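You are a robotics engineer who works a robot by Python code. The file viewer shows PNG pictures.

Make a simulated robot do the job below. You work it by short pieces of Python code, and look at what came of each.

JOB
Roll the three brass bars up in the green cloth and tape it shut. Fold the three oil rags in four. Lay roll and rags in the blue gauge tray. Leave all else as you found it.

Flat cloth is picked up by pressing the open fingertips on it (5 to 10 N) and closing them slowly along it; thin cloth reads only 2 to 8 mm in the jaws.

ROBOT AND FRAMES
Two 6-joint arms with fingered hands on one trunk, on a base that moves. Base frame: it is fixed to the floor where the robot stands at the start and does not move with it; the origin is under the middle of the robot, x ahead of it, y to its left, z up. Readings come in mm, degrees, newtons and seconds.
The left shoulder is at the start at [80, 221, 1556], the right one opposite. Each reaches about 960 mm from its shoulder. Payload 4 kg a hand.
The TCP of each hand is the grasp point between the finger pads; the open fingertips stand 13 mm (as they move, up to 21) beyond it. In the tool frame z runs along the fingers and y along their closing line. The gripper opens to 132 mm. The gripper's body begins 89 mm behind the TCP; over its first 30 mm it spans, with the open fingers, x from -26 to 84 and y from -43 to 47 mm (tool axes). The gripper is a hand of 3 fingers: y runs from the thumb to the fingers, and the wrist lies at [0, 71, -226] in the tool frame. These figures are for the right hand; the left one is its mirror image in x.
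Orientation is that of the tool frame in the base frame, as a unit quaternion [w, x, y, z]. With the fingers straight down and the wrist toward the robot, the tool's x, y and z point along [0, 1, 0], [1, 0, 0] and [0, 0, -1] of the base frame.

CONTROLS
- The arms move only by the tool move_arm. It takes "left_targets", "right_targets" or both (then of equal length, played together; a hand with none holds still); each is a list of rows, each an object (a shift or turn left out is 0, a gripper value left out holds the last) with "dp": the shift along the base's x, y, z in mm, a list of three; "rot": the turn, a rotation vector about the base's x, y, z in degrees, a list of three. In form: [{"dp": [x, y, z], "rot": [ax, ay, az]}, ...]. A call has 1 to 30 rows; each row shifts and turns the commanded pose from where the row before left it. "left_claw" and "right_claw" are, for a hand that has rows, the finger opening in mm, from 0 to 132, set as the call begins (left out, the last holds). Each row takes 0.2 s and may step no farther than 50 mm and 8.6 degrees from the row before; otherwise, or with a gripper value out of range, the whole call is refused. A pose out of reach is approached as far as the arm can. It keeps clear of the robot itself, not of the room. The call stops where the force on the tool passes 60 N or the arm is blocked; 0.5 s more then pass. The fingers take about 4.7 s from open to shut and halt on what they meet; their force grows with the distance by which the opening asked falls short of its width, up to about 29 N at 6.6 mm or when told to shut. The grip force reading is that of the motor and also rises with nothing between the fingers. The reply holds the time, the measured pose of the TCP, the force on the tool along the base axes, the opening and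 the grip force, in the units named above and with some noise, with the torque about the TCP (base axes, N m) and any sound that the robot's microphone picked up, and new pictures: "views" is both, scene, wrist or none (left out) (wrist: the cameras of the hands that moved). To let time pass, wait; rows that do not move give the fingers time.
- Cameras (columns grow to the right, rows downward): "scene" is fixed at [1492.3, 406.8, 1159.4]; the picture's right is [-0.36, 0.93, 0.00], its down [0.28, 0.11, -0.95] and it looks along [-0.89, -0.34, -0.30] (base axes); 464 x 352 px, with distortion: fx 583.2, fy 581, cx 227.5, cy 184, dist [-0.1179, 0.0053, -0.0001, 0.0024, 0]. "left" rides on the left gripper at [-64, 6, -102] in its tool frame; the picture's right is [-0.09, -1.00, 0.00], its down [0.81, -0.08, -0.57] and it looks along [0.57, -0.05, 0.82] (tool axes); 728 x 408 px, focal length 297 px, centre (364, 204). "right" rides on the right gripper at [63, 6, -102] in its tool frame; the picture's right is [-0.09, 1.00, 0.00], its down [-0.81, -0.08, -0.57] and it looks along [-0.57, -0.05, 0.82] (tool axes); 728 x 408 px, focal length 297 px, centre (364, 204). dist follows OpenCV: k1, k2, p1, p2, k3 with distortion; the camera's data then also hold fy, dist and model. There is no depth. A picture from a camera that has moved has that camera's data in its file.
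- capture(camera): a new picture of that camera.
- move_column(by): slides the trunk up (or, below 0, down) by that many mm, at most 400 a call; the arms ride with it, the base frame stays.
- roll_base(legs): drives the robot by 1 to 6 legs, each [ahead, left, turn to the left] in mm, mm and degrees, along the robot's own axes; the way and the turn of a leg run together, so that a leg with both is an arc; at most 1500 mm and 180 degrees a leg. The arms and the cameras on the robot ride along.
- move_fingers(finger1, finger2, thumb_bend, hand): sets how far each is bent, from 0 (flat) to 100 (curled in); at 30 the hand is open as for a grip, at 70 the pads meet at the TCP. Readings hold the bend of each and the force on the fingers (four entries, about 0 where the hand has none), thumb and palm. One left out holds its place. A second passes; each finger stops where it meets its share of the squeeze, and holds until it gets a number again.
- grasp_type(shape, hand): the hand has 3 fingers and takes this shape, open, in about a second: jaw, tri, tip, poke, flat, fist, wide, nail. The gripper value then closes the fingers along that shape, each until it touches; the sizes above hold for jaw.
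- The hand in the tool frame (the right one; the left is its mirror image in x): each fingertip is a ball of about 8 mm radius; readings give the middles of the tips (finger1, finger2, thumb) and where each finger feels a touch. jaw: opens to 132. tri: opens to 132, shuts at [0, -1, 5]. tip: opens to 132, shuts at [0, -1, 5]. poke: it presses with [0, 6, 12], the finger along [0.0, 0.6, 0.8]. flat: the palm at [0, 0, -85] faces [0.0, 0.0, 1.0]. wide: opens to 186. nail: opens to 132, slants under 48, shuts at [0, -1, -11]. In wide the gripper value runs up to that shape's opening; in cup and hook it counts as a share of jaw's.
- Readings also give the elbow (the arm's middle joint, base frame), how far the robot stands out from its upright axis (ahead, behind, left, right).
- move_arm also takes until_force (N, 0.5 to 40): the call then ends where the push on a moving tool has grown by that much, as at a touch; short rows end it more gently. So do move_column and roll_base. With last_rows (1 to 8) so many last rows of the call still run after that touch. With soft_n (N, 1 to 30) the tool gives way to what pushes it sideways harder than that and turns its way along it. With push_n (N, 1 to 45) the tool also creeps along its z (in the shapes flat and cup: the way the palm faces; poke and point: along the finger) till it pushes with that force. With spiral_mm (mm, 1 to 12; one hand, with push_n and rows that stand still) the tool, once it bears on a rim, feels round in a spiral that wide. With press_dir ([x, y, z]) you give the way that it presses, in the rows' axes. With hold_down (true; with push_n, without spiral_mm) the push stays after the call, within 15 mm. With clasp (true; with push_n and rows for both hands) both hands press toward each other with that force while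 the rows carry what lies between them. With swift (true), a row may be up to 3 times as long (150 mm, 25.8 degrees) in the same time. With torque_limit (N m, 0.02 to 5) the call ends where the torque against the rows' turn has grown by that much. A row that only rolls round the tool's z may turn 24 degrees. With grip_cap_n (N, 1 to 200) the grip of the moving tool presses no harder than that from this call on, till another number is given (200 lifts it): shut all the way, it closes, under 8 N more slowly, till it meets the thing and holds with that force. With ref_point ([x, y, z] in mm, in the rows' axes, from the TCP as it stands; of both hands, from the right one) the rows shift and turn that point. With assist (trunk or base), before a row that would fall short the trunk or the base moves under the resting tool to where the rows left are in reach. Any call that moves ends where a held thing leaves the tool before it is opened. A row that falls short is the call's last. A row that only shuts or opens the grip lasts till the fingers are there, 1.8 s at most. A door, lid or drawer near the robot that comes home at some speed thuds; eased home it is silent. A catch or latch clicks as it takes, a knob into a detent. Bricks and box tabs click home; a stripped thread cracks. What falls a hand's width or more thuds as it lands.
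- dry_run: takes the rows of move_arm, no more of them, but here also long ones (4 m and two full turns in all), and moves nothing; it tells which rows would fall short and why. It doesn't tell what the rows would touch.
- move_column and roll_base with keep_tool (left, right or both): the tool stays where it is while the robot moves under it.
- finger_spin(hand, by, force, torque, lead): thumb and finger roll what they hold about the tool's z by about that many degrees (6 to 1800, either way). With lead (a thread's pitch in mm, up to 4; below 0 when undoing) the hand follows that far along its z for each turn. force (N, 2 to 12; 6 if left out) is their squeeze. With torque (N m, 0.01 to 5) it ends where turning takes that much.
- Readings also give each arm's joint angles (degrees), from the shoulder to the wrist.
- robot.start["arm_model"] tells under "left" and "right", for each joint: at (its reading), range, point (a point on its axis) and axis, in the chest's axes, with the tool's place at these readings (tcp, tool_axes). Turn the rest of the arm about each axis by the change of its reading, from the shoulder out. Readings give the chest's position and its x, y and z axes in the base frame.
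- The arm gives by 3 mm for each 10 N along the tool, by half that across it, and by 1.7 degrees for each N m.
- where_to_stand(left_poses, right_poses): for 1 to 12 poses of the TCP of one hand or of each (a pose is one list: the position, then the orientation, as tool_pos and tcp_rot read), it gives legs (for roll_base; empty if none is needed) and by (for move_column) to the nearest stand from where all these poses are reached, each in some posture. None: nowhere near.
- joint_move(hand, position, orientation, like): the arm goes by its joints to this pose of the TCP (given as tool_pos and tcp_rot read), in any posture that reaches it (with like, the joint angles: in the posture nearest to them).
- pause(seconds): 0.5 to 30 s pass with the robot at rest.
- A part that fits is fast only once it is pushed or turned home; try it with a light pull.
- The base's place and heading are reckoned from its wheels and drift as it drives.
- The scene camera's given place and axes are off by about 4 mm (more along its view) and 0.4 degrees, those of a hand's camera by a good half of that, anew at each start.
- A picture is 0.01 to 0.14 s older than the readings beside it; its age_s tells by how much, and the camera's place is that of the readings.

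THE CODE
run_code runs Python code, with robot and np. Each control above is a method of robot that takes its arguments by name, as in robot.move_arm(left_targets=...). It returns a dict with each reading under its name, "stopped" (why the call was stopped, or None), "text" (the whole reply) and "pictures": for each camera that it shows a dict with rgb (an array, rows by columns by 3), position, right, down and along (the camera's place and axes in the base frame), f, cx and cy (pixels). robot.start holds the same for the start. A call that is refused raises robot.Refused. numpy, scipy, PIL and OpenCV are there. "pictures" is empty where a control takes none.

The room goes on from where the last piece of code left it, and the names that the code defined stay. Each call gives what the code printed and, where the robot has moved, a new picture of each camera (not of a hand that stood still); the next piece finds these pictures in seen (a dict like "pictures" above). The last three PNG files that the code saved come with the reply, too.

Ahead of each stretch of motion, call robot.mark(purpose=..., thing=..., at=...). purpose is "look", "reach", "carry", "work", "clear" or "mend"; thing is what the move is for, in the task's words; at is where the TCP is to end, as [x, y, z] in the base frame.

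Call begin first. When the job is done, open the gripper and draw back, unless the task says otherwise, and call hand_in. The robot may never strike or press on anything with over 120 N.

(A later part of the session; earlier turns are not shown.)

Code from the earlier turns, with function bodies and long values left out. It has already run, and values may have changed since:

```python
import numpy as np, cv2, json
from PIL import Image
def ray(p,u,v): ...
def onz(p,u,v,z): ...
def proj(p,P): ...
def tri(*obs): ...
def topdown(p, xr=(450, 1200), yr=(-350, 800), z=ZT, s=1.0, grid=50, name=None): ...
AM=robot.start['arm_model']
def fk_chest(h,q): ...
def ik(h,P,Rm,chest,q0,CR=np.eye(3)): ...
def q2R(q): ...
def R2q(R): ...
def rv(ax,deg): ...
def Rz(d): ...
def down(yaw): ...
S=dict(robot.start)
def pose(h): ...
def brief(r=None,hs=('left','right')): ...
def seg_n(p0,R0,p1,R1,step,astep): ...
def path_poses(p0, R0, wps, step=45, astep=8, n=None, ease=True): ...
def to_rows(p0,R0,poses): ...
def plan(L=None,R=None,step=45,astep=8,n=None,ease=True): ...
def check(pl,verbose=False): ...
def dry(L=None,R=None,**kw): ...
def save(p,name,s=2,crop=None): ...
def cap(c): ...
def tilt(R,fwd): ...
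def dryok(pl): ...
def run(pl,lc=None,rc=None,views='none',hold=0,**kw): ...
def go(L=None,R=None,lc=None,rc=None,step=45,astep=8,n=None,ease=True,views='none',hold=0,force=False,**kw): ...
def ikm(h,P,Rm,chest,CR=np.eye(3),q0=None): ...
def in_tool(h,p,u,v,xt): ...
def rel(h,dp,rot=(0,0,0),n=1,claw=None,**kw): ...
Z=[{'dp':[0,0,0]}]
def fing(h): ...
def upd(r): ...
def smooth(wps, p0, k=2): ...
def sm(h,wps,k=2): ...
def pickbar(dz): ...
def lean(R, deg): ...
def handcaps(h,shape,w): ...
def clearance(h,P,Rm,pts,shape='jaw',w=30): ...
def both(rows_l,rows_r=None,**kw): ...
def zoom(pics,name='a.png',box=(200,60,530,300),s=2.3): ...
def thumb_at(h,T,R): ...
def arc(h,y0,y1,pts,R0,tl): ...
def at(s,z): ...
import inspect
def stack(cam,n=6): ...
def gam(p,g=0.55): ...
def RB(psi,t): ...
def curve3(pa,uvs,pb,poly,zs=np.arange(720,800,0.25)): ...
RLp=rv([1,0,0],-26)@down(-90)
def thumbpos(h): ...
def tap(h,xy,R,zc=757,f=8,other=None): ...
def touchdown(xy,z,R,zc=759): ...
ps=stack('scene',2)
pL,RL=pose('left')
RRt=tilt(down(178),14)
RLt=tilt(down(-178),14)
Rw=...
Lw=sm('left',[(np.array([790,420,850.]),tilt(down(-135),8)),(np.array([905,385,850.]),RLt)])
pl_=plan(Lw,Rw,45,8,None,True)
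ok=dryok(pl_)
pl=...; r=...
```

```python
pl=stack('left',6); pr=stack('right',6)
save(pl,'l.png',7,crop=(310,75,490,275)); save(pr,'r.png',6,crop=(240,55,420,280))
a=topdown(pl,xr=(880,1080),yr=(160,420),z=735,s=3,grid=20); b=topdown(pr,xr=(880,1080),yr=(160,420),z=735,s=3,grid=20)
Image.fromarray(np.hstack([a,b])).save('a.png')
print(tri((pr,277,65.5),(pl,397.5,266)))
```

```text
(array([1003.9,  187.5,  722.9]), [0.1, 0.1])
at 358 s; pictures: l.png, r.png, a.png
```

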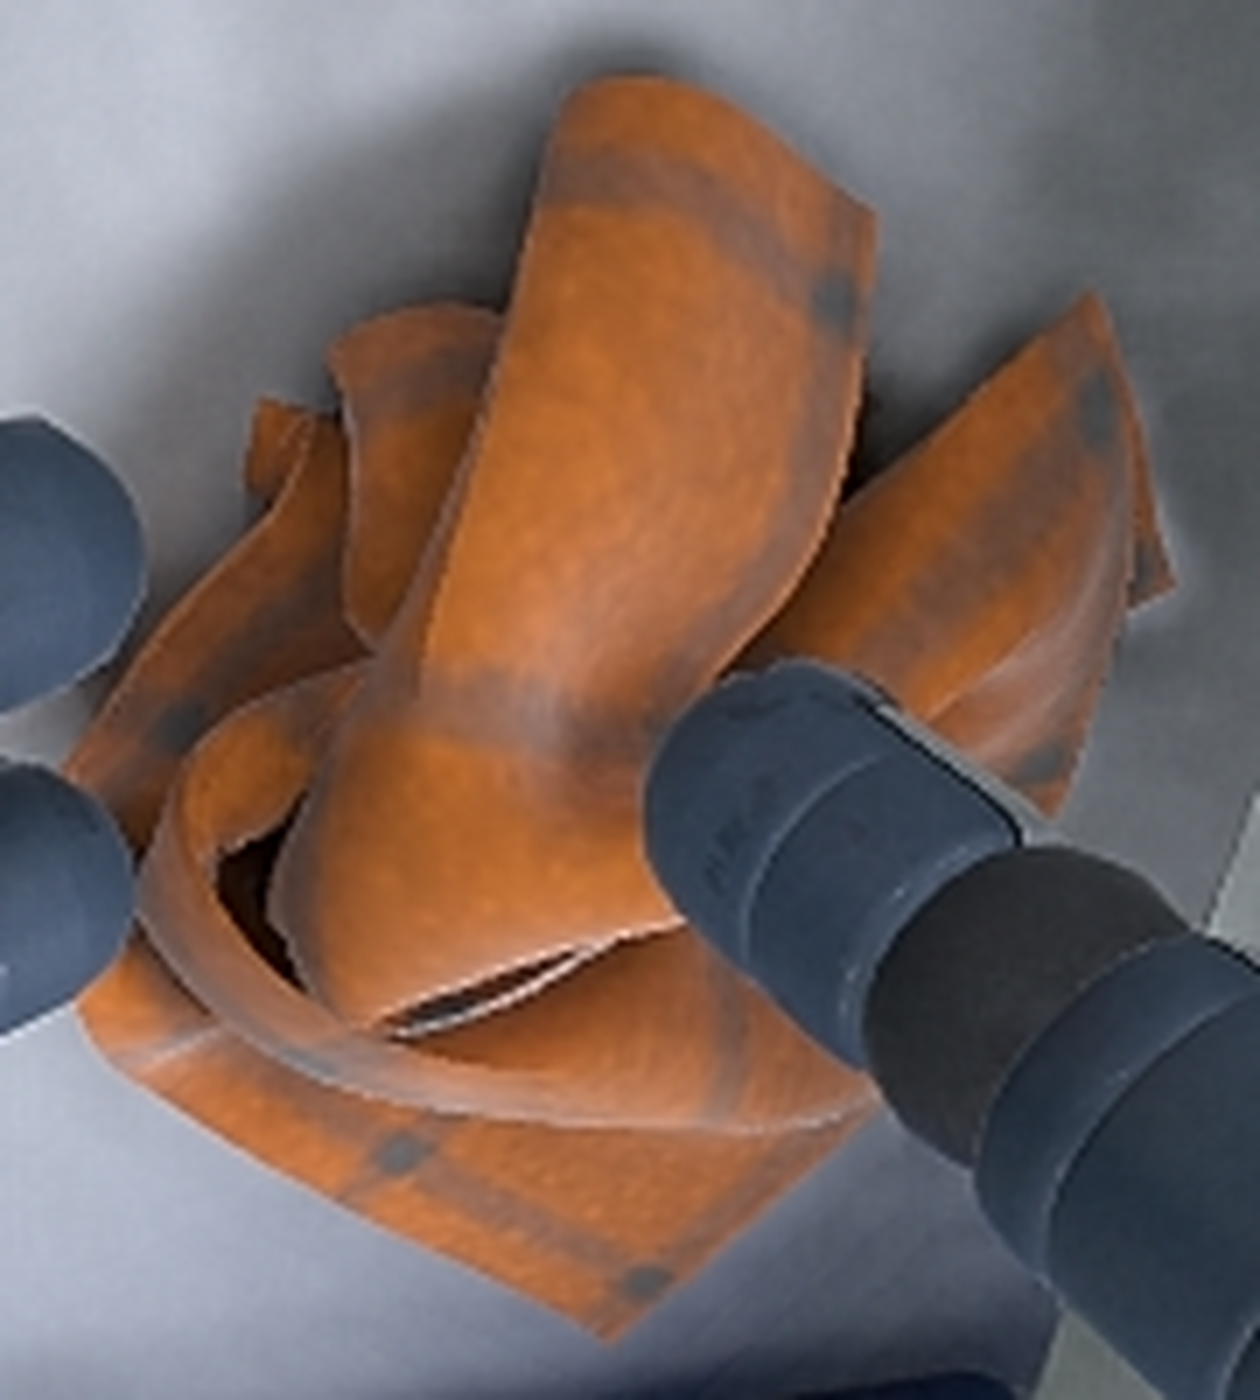

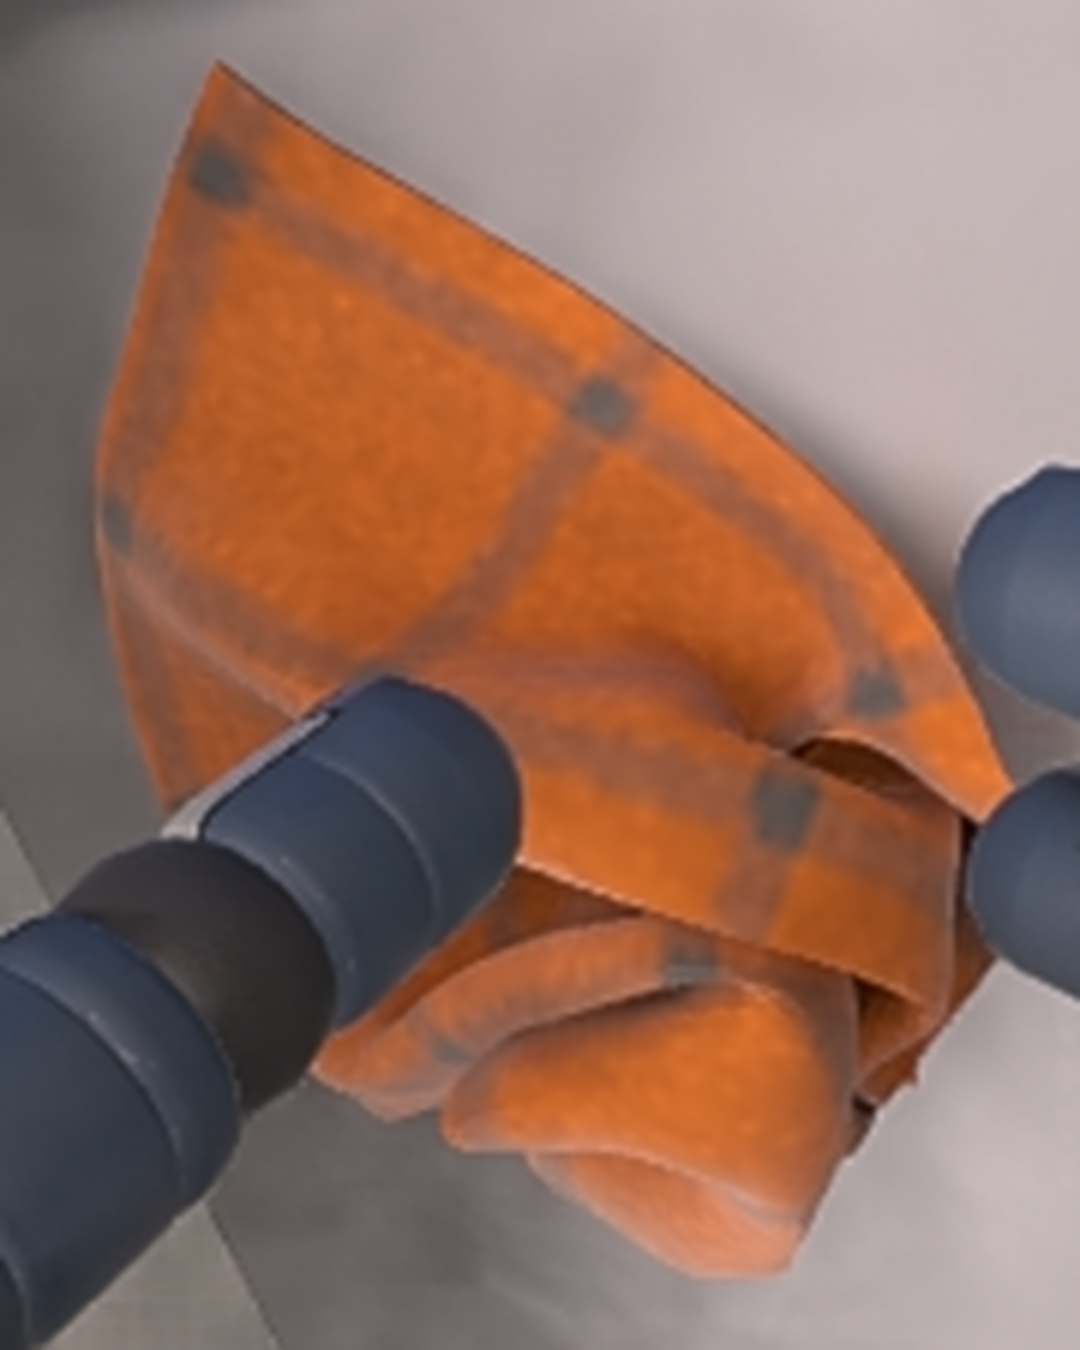

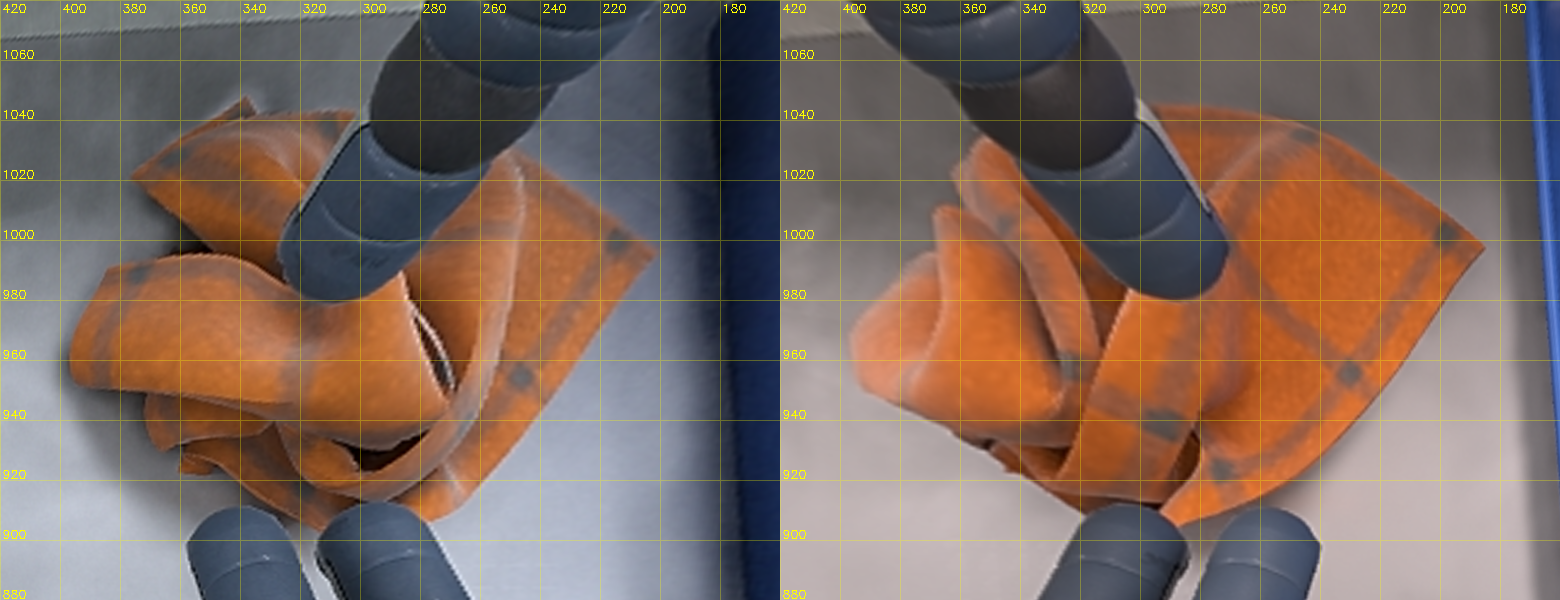

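```python
brief()
print('tray rim',onz(pr,150,63,759).round(0),onz(pr,300,28,759).round(0),' table far edge',onz(pr,173,60,720).round(0),onz(pr,275,260,720).round(0))
C=np.array(S['chest position'])
for dz in (-90,-110,-130,-150):
    for t in (3,6,9):
        q,e=ikm('right',np.array([992,207,735.]),tilt(down(186),t),C+[0,0,dz]); print(dz,t,q.round(0),round(float(e),1))
```

```text
t 357.6 stopped: None base [180.8, 265.9, 0.2] chest [185.3, 266.2, 1314.4]
  left [904.3 384.3 850.4] z [0.24, -0.0, -0.97] y [-0.97, -0.03, -0.24] F [0.1, 0.9, -0.3] w 30.8 g 0.0 q [-11, 24, 0, 83, -13, -54, -164]
  right [904.8 215.  850.2] z [0.25, -0.0, -0.97] y [-0.97, 0.04, -0.25] F [-0.1, -0.8, 0.3] w 31.7 g 0.0 q [-18, 27, 0, 78, -20, -55, -156]
tray rim [1084.  172.  759.] [961. 163. 759.]  table far edge [1102.  176.  720.] [1085.  416.  720.]
-90 3 [ -13.   59.    0.   19.   -9.  -36. -167.] 0.0
-90 6 [ -14.   52.    0.   31.  -10.  -38. -168.] 0.0
-90 9 [ -14.   49.    0.   38.  -11.  -38. -167.] 0.0
-110 3 [ -13.   55.    0.   30.   -8.  -43. -169.] 0.0
-110 6 [ -14.   51.    0.   37.   -9.  -43. -169.] 0.0
-110 9 [ -14.   48.    0.   43.  -10.  -42. -168.] 0.0
-130 3 [ -13.   54.    0.   36.   -7.  -47. -170.] 0.0
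-130 6 [ -14.   50.    0.   42.   -8.  -47. -170.] 0.0
-130 9 [ -14.   47.    0.   47.   -9.  -46. -169.] 0.0
-150 3 [ -13.   53.    0.   40.   -7.  -51. -171.] 0.0
-150 6 [ -14.   50.    0.   46.   -8.  -51. -170.] 0.0
-150 9 [ -14.   47.    0.   50.   -9.  -49. -170.] 0.0
at 358 s; pictures: none, as the robot has not moved
```

```python
robot.mark(purpose='reach',thing='orange rag',at=[980,209,736])
Rp=tilt(down(185),3)
r=go(L=[(np.array([860,440,935.]),tilt(down(-175),25))],R=[(np.array([980,209,866.]),Rp)],rc=30,step=25)
r=upd(robot.move_column(by=-110)); brief(r)
pr=stack('right',2); pl=cap('left')
print('corner',onz(pr,0,0,723)*0); save(pr,'r.png',2)
topdown(pr,xr=(900,1060),yr=(150,300),z=723,s=6,grid=10,name='a.png')
```

```text
t 362.0 stopped: None base [180.8, 265.9, 0.2] chest [185.3, 266.4, 1204.2]
  left [860.  440.4 825.4] z [0.42, -0.0, -0.91] y [-0.9, -0.08, -0.42] F [0.0, 0.9, -0.7] w 30.8 g 0.0 q [-7, 14, 0, 108, -11, -58, -168]
  right [979.2 209.2 756.8] z [0.05, -0.0, -1.0] y [-0.99, -0.09, -0.05] F [0.0, -0.1, 1.0] w 31.7 g 0.0 q [-14, 49, 0, 46, -8, -53, -169]
corner [0. 0. 0.]
at 362 s; pictures: scene, right, left, r.png, a.png
```

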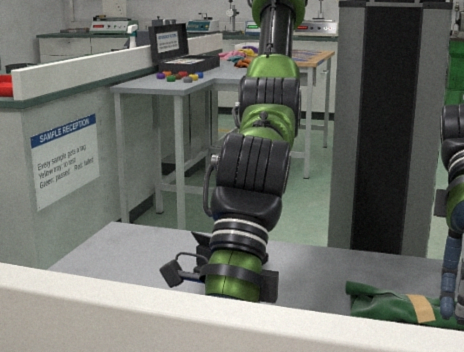

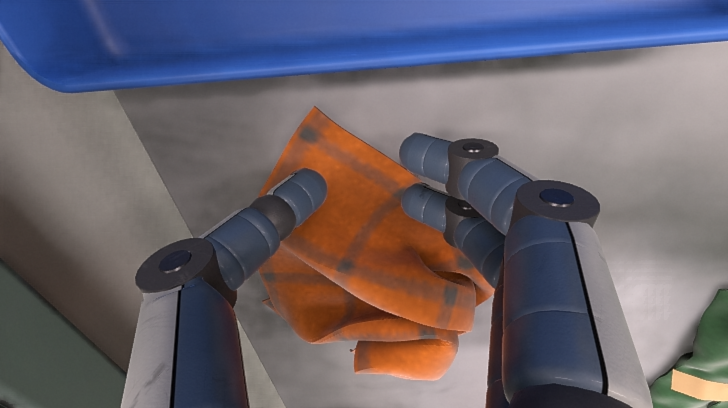

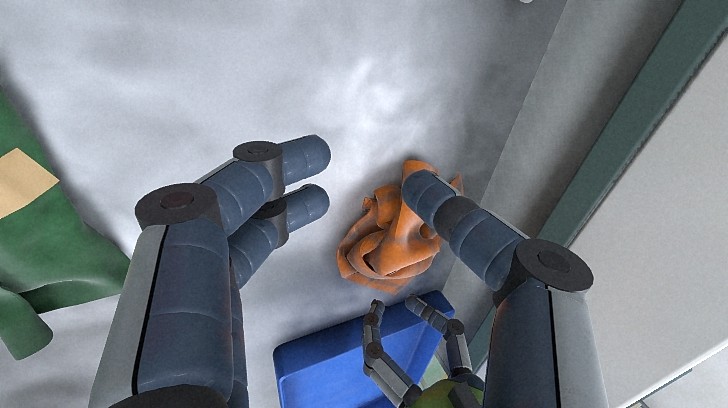

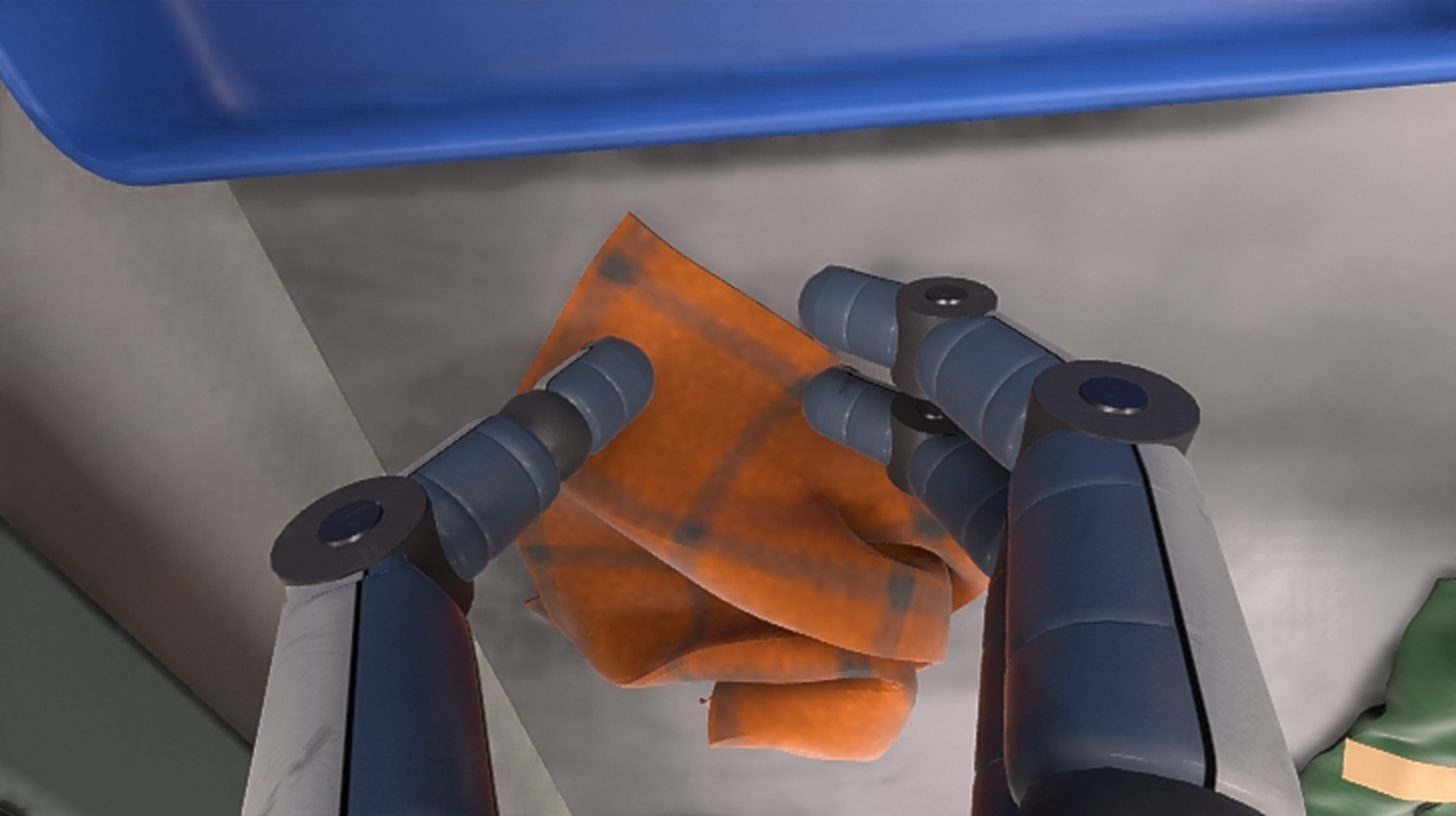

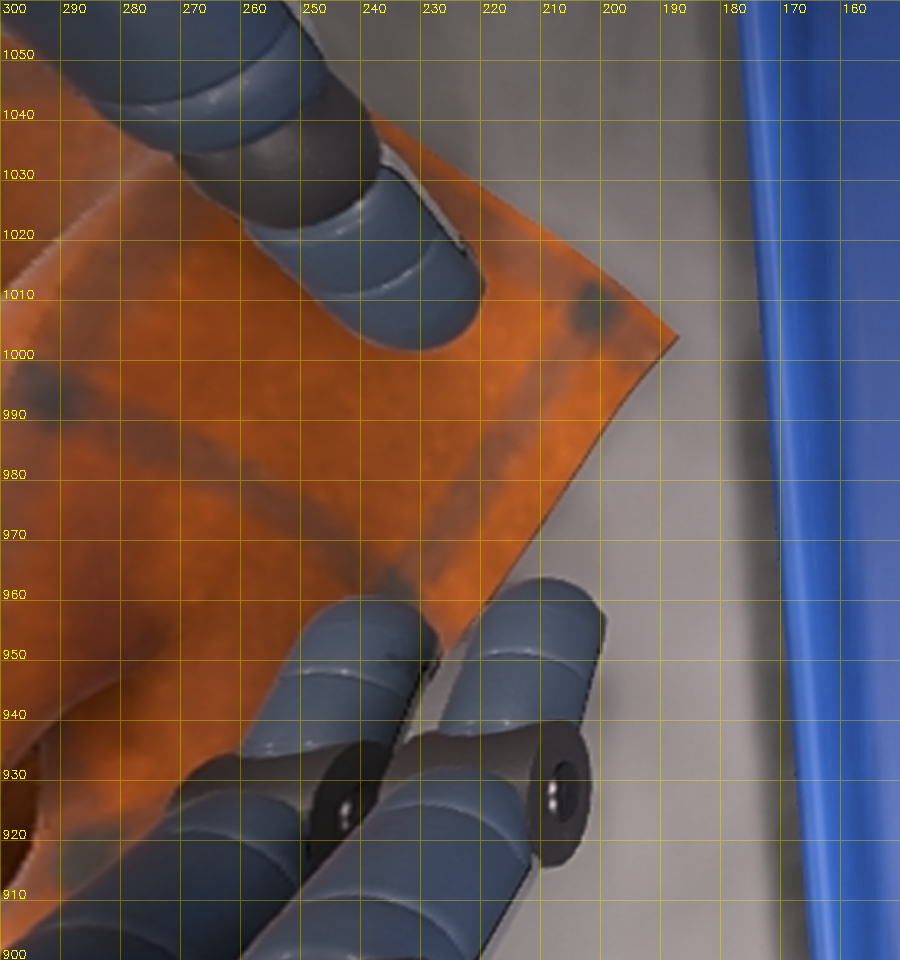

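```python
def pinch(h,shift=10,f=6,still=5):
    p,R=pose(h); d=-R[:,1].copy(); d[2]=0; d=d/np.linalg.norm(d)*shift/4
    r=upd(robot.move_arm(**{h+'_targets':[{'dp':[0,0,-1.5]}]*2+Z*1},push_n=f,press_dir=[0,0,-1]))
    print('  pressed',pose(h)[0],S[h+'_ft_force'])
    r=upd(robot.move_arm(**{h+'_targets':[{'dp':d.tolist()}]*4+Z*still,h+'_claw':0},push_n=f,press_dir=[0,0,-1])); brief(r,[h]); fing(h)
r=go(R=[(np.array([980.5,208,738.]),Rp)],step=8)
robot.mark(purpose='work',thing='orange rag',at=[991,209,735])
pinch('right',shift=11)
pr0=cap('right')
if S['right_grasp_force']>15:
    robot.mark(purpose='carry',thing='orange rag',at=[985,215,770])
    r=rel('right',[-4,4,30],n=3); brief(r,['right'])
pr=cap('right'); zoom([pr0,pr],'a.png',box=(220,60,520,400),s=2.4)
```

```text
pressed [981.2 208.7 736.1] [-0.8, -0.2, 5.2]
t 366.1 stopped: None base [180.8, 265.9, 0.2] chest [184.9, 266.5, 1204.2]
  right [993.  210.  735.8] z [0.06, 0.0, -1.0] y [-0.99, -0.09, -0.06] F [-1.1, 0.6, 4.7] w 0.0 g 28.9 q [-14, 54, 0, 33, -9, -44, -167]
   tips [[12.2, -2.2, 3.7], [-12.7, 2.4, 4.3], [-0.3, -4.0, 4.7]] ff [0.0, 0.0, 0.1, 0.0, 0.0, 0.0] touch None T [-0.02, -0.08, -0.05]
t 367.4 stopped: None base [180.8, 265.9, 0.2] chest [185.5, 266.4, 1204.2]
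  right [987.5 213.4 763.4] z [0.06, 0.0, -1.0] y [-0.99, -0.09, -0.06] F [-0.5, -0.3, 0.5] w 0.0 g 29.1 q [-14, 51, 0, 43, -8, -52, -168]
at 367 s; pictures: scene, right, a.png
```

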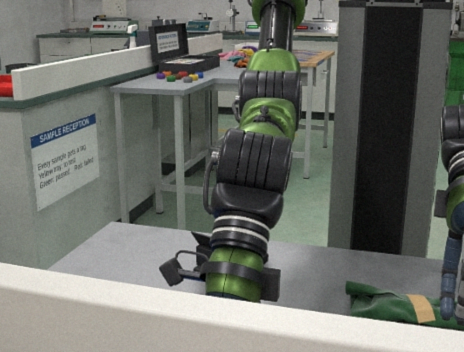

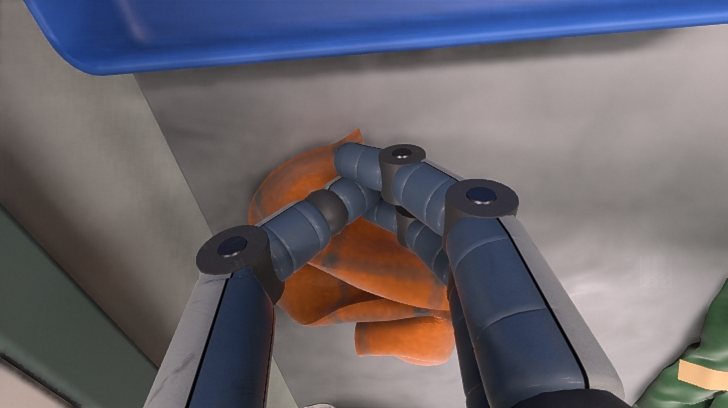

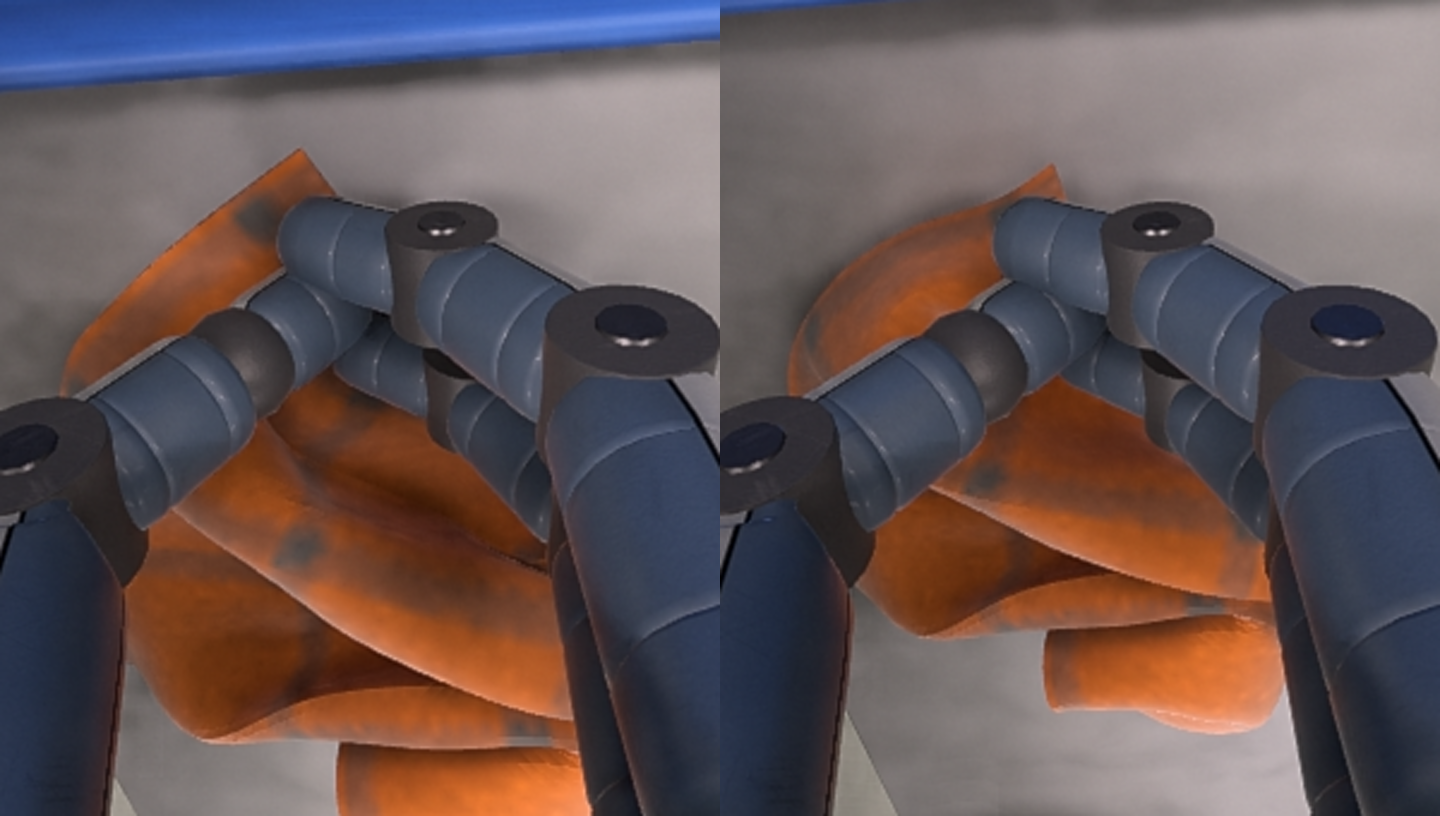

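```python
robot.mark(purpose='carry',thing='orange rag',at=[830,275,1120])
pR,RR=pose('right'); pL,RL=pose('left')
Rw=sm('right',[(np.array([965,250,860.]),tilt(down(184),12)),(np.array([915,275,1000.]),tilt(down(182),32)),(np.array([830,275,1120.]),tilt(down(180),50))])
Lw=sm('left',[(np.array([790,440,870.]),tilt(down(-176),45)),(np.array([715,410,890.]),tilt(down(-178),72))])
pl_=plan(Lw,Rw,28,8,None,True); ok=dryok(pl_); print(ok)
if ok:
    r=go(L=Lw,R=Rw,step=28,lc=50); r=upd(robot.pause(seconds=1)); brief(r)
    pl=stack('left',3); ps=stack('scene',4); pr=cap('right')
    save(gam(pl,0.8),'l.png',2); save(ps,'s.png',4,crop=(220,0,464,330))
else: check(pl_)
```

```text
True
t 372.4 stopped: None base [180.8, 265.9, 0.2] chest [183.5, 266.8, 1204.2]
  left [715.2 409.7 890.2] z [0.95, -0.0, -0.31] y [-0.31, -0.04, -0.95] F [1.6, 0.6, -2.1] w 50.2 g 0.1 q [-20, -23, 0, 127, -114, -22, -71]
  right [ 830.   274.6 1119.9] z [0.76, 0.0, -0.65] y [-0.65, 0.0, -0.76] F [1.1, -2.2, -0.2] w 0.9 g 3.0 q [-33, 34, 0, 122, -35, -70, -166]
at 372 s; pictures: scene, right, left, l.png, s.png
```

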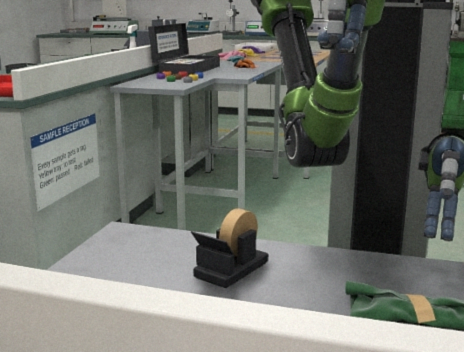

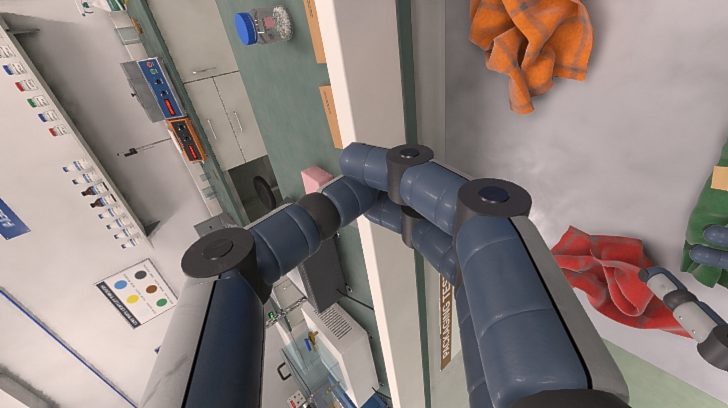

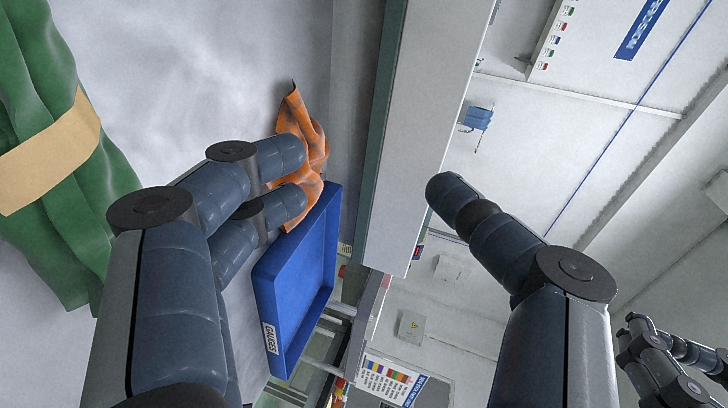

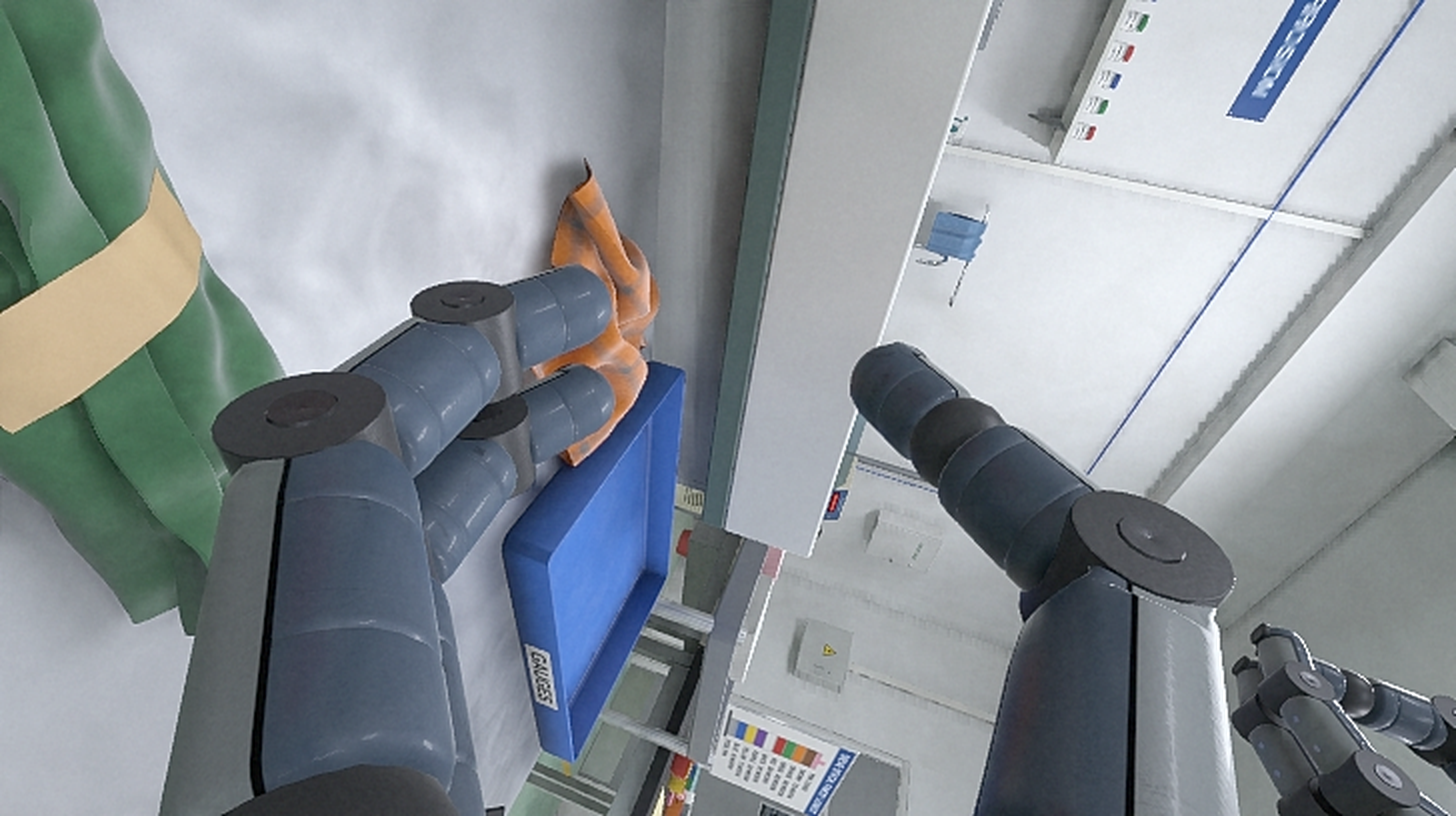

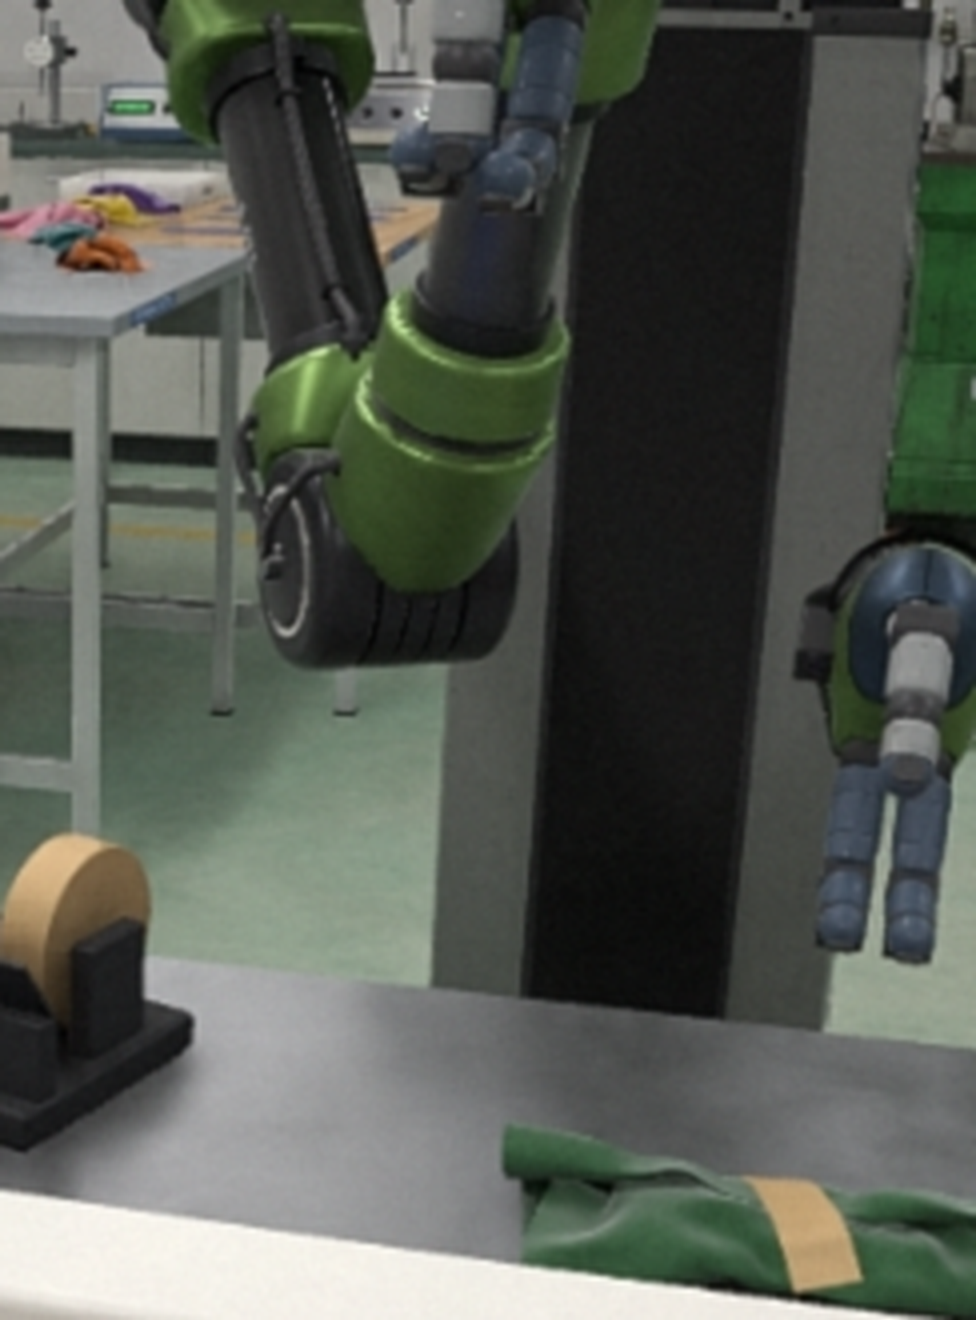

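```python
robot.mark(purpose='mend',thing='orange rag',at=[900,215,860])
Rw=sm('right',[(np.array([870,235,990.]),tilt(down(180),30)),(np.array([900,215,870.]),tilt(down(178),10))])
Lw=sm('left',[(np.array([800,420,890.]),tilt(down(-176),42)),(np.array([900,410,870.]),tilt(down(-178),10))])
r=go(L=Lw,R=Rw,lc=44,rc=44); brief(r)
pl=stack('left',4); pr=stack('right',4)
save(pl,'l.png',4,crop=(240,60,560,330)); save(pr,'r.png',4,crop=(200,50,520,320))
a=topdown(pl,xr=(840,1090),yr=(150,470),z=728,s=2.4,grid=20); b=topdown(pr,xr=(840,1090),yr=(150,470),z=728,s=2.4,grid=20)
Image.fromarray(np.hstack([a,b])).save('a.png')
```

```text
t 375.6 stopped: None base [180.8, 265.9, 0.2] chest [185.6, 266.3, 1204.2]
  left [899.9 409.4 869.8] z [0.17, 0.0, -0.99] y [-0.98, -0.03, -0.17] F [0.0, 0.7, -0.2] w 43.7 g 0.1 q [-9, 33, 0, 94, -8, -77, -171]
  right [899.6 214.8 868.7] z [0.17, -0.0, -0.98] y [-0.98, 0.04, -0.17] F [0.2, -0.1, 0.5] w 43.9 g 0.1 q [-18, 36, 0, 88, -16, -76, -163]
at 376 s; pictures: scene, right, left, l.png, r.png, a.png
```

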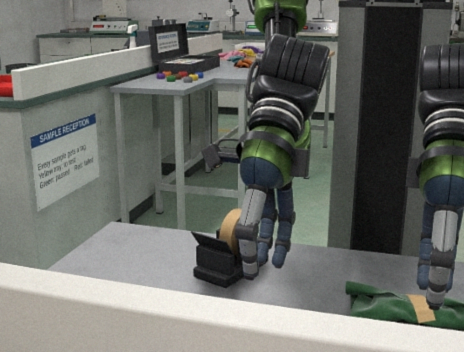

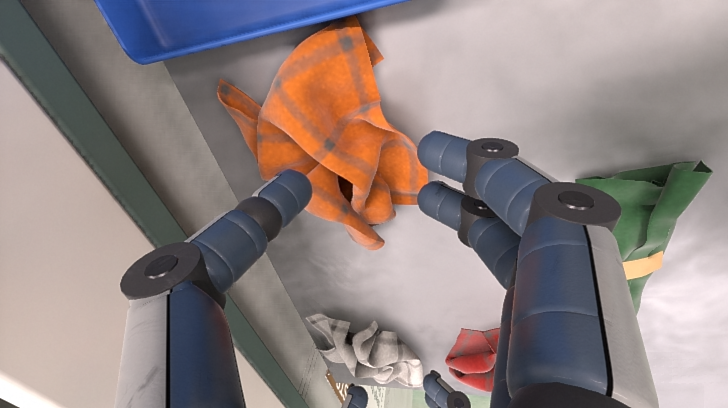

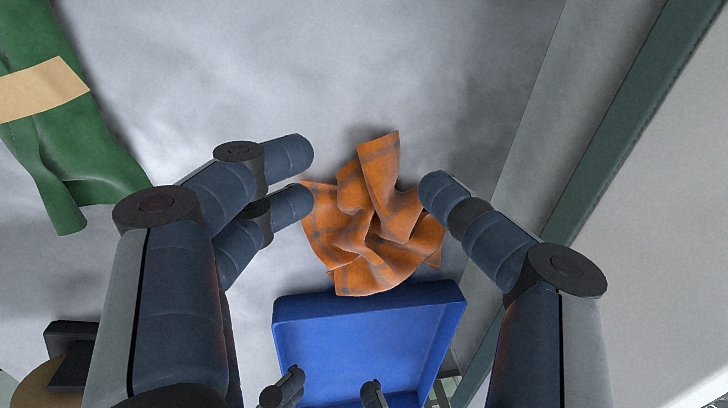

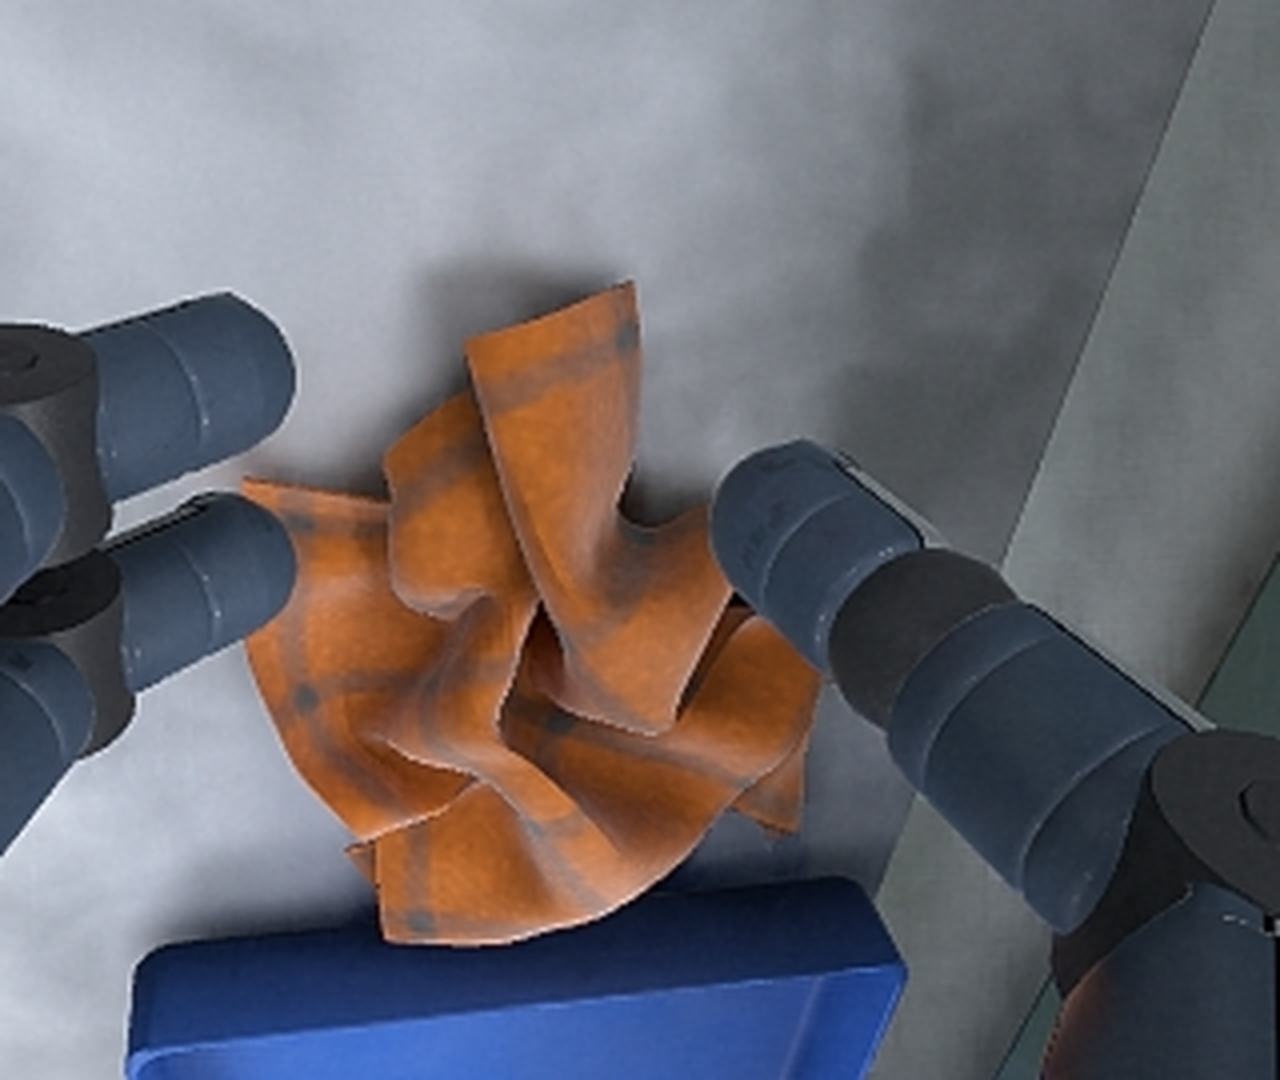

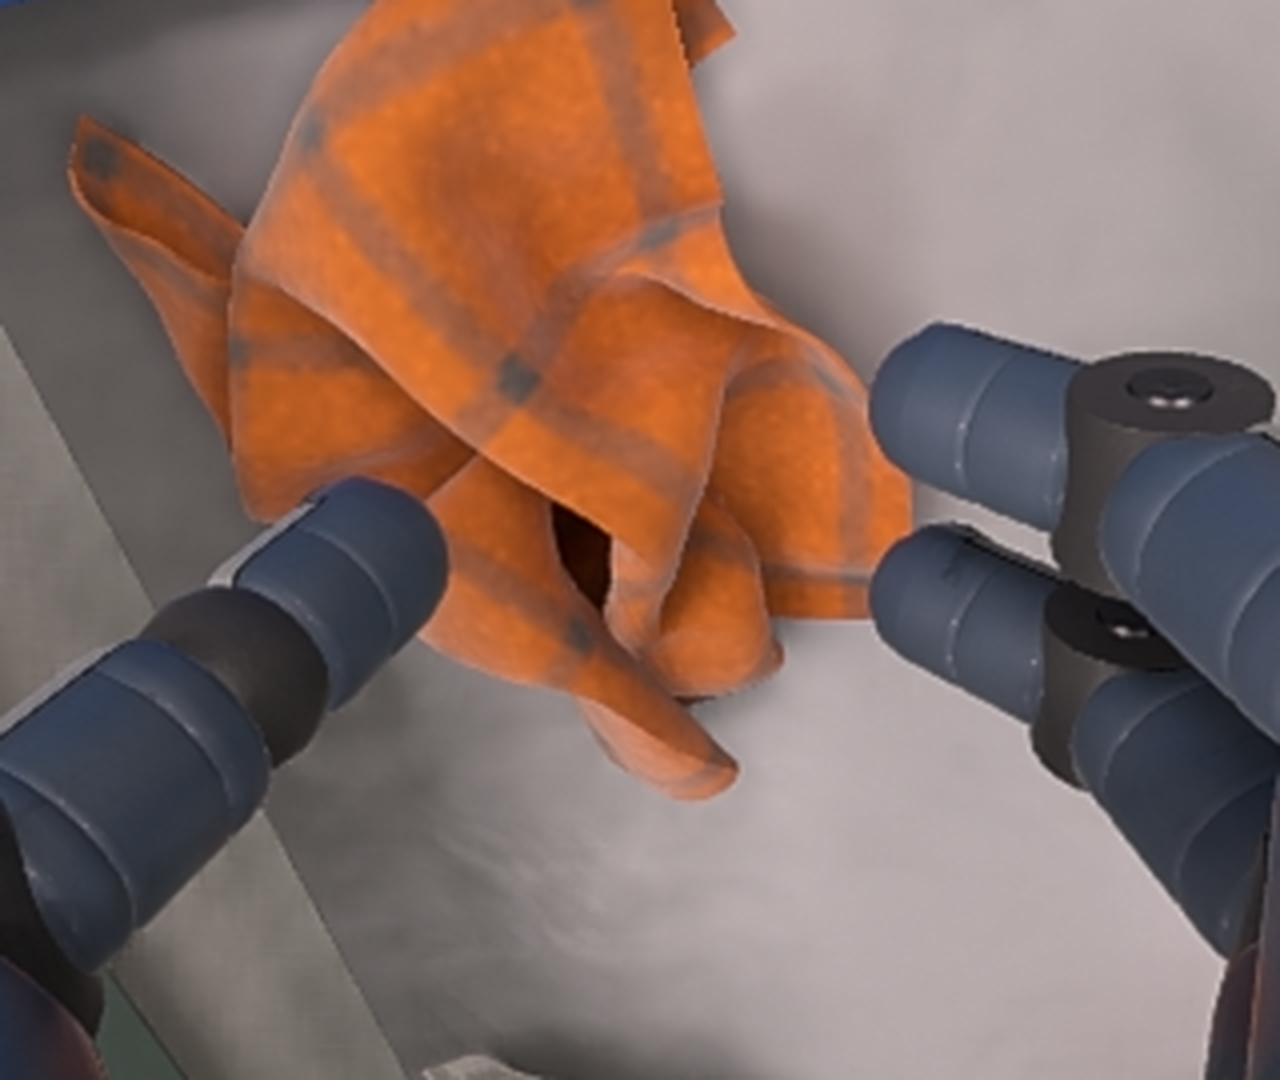

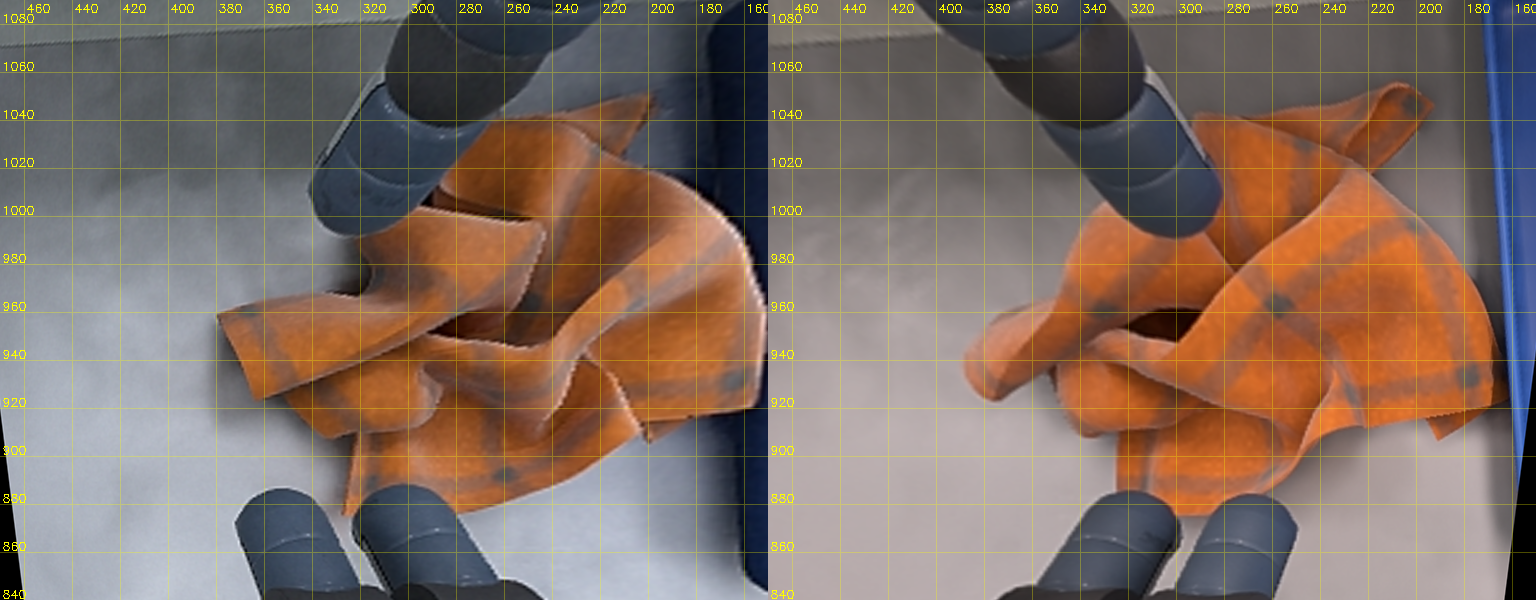

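```python
print(onz(pl,240+245/4,60+478/4,722).round(0),onz(pl,240+247/4,60+650/4,723).round(0),onz(pr,200+912/4,50+520/4,723).round(0))
robot.mark(purpose='reach',thing='orange rag',at=[882,301,736])
Rl=down(-178)
r=go(L=sm('left',[(np.array([886,325,810.]),Rl),(np.array([882,301,770.]),Rl),(np.array([882,301,750.]),Rl)]),R=[(np.array([870,130,860.]),tilt(down(175),8))],lc=24,rc=24,step=22); brief(r)
pl=stack('left',2)
topdown(pl,xr=(830,980),yr=(220,380),z=723,s=6,grid=10,name='a.png')
```

```text
[876. 323. 722.] [877. 272. 723.] [875. 300. 723.]
t 378.5 stopped: None base [180.8, 265.9, 0.2] chest [185.5, 265.7, 1204.2]
  left [881.6 300.9 750.1] z [0.0, 0.0, -1.0] y [-1.0, -0.03, -0.0] F [-0.1, 0.6, 0.4] w 23.6 g 0.2 q [-19, 34, 0, 74, -14, -69, -159]
  right [869.9 129.9 860.9] z [0.14, -0.0, -0.99] y [-0.99, 0.08, -0.14] F [0.1, 0.1, 0.3] w 23.8 g 0.1 q [-10, 30, 0, 98, -11, -81, -168]
at 378 s; pictures: scene, right, left, a.png
```

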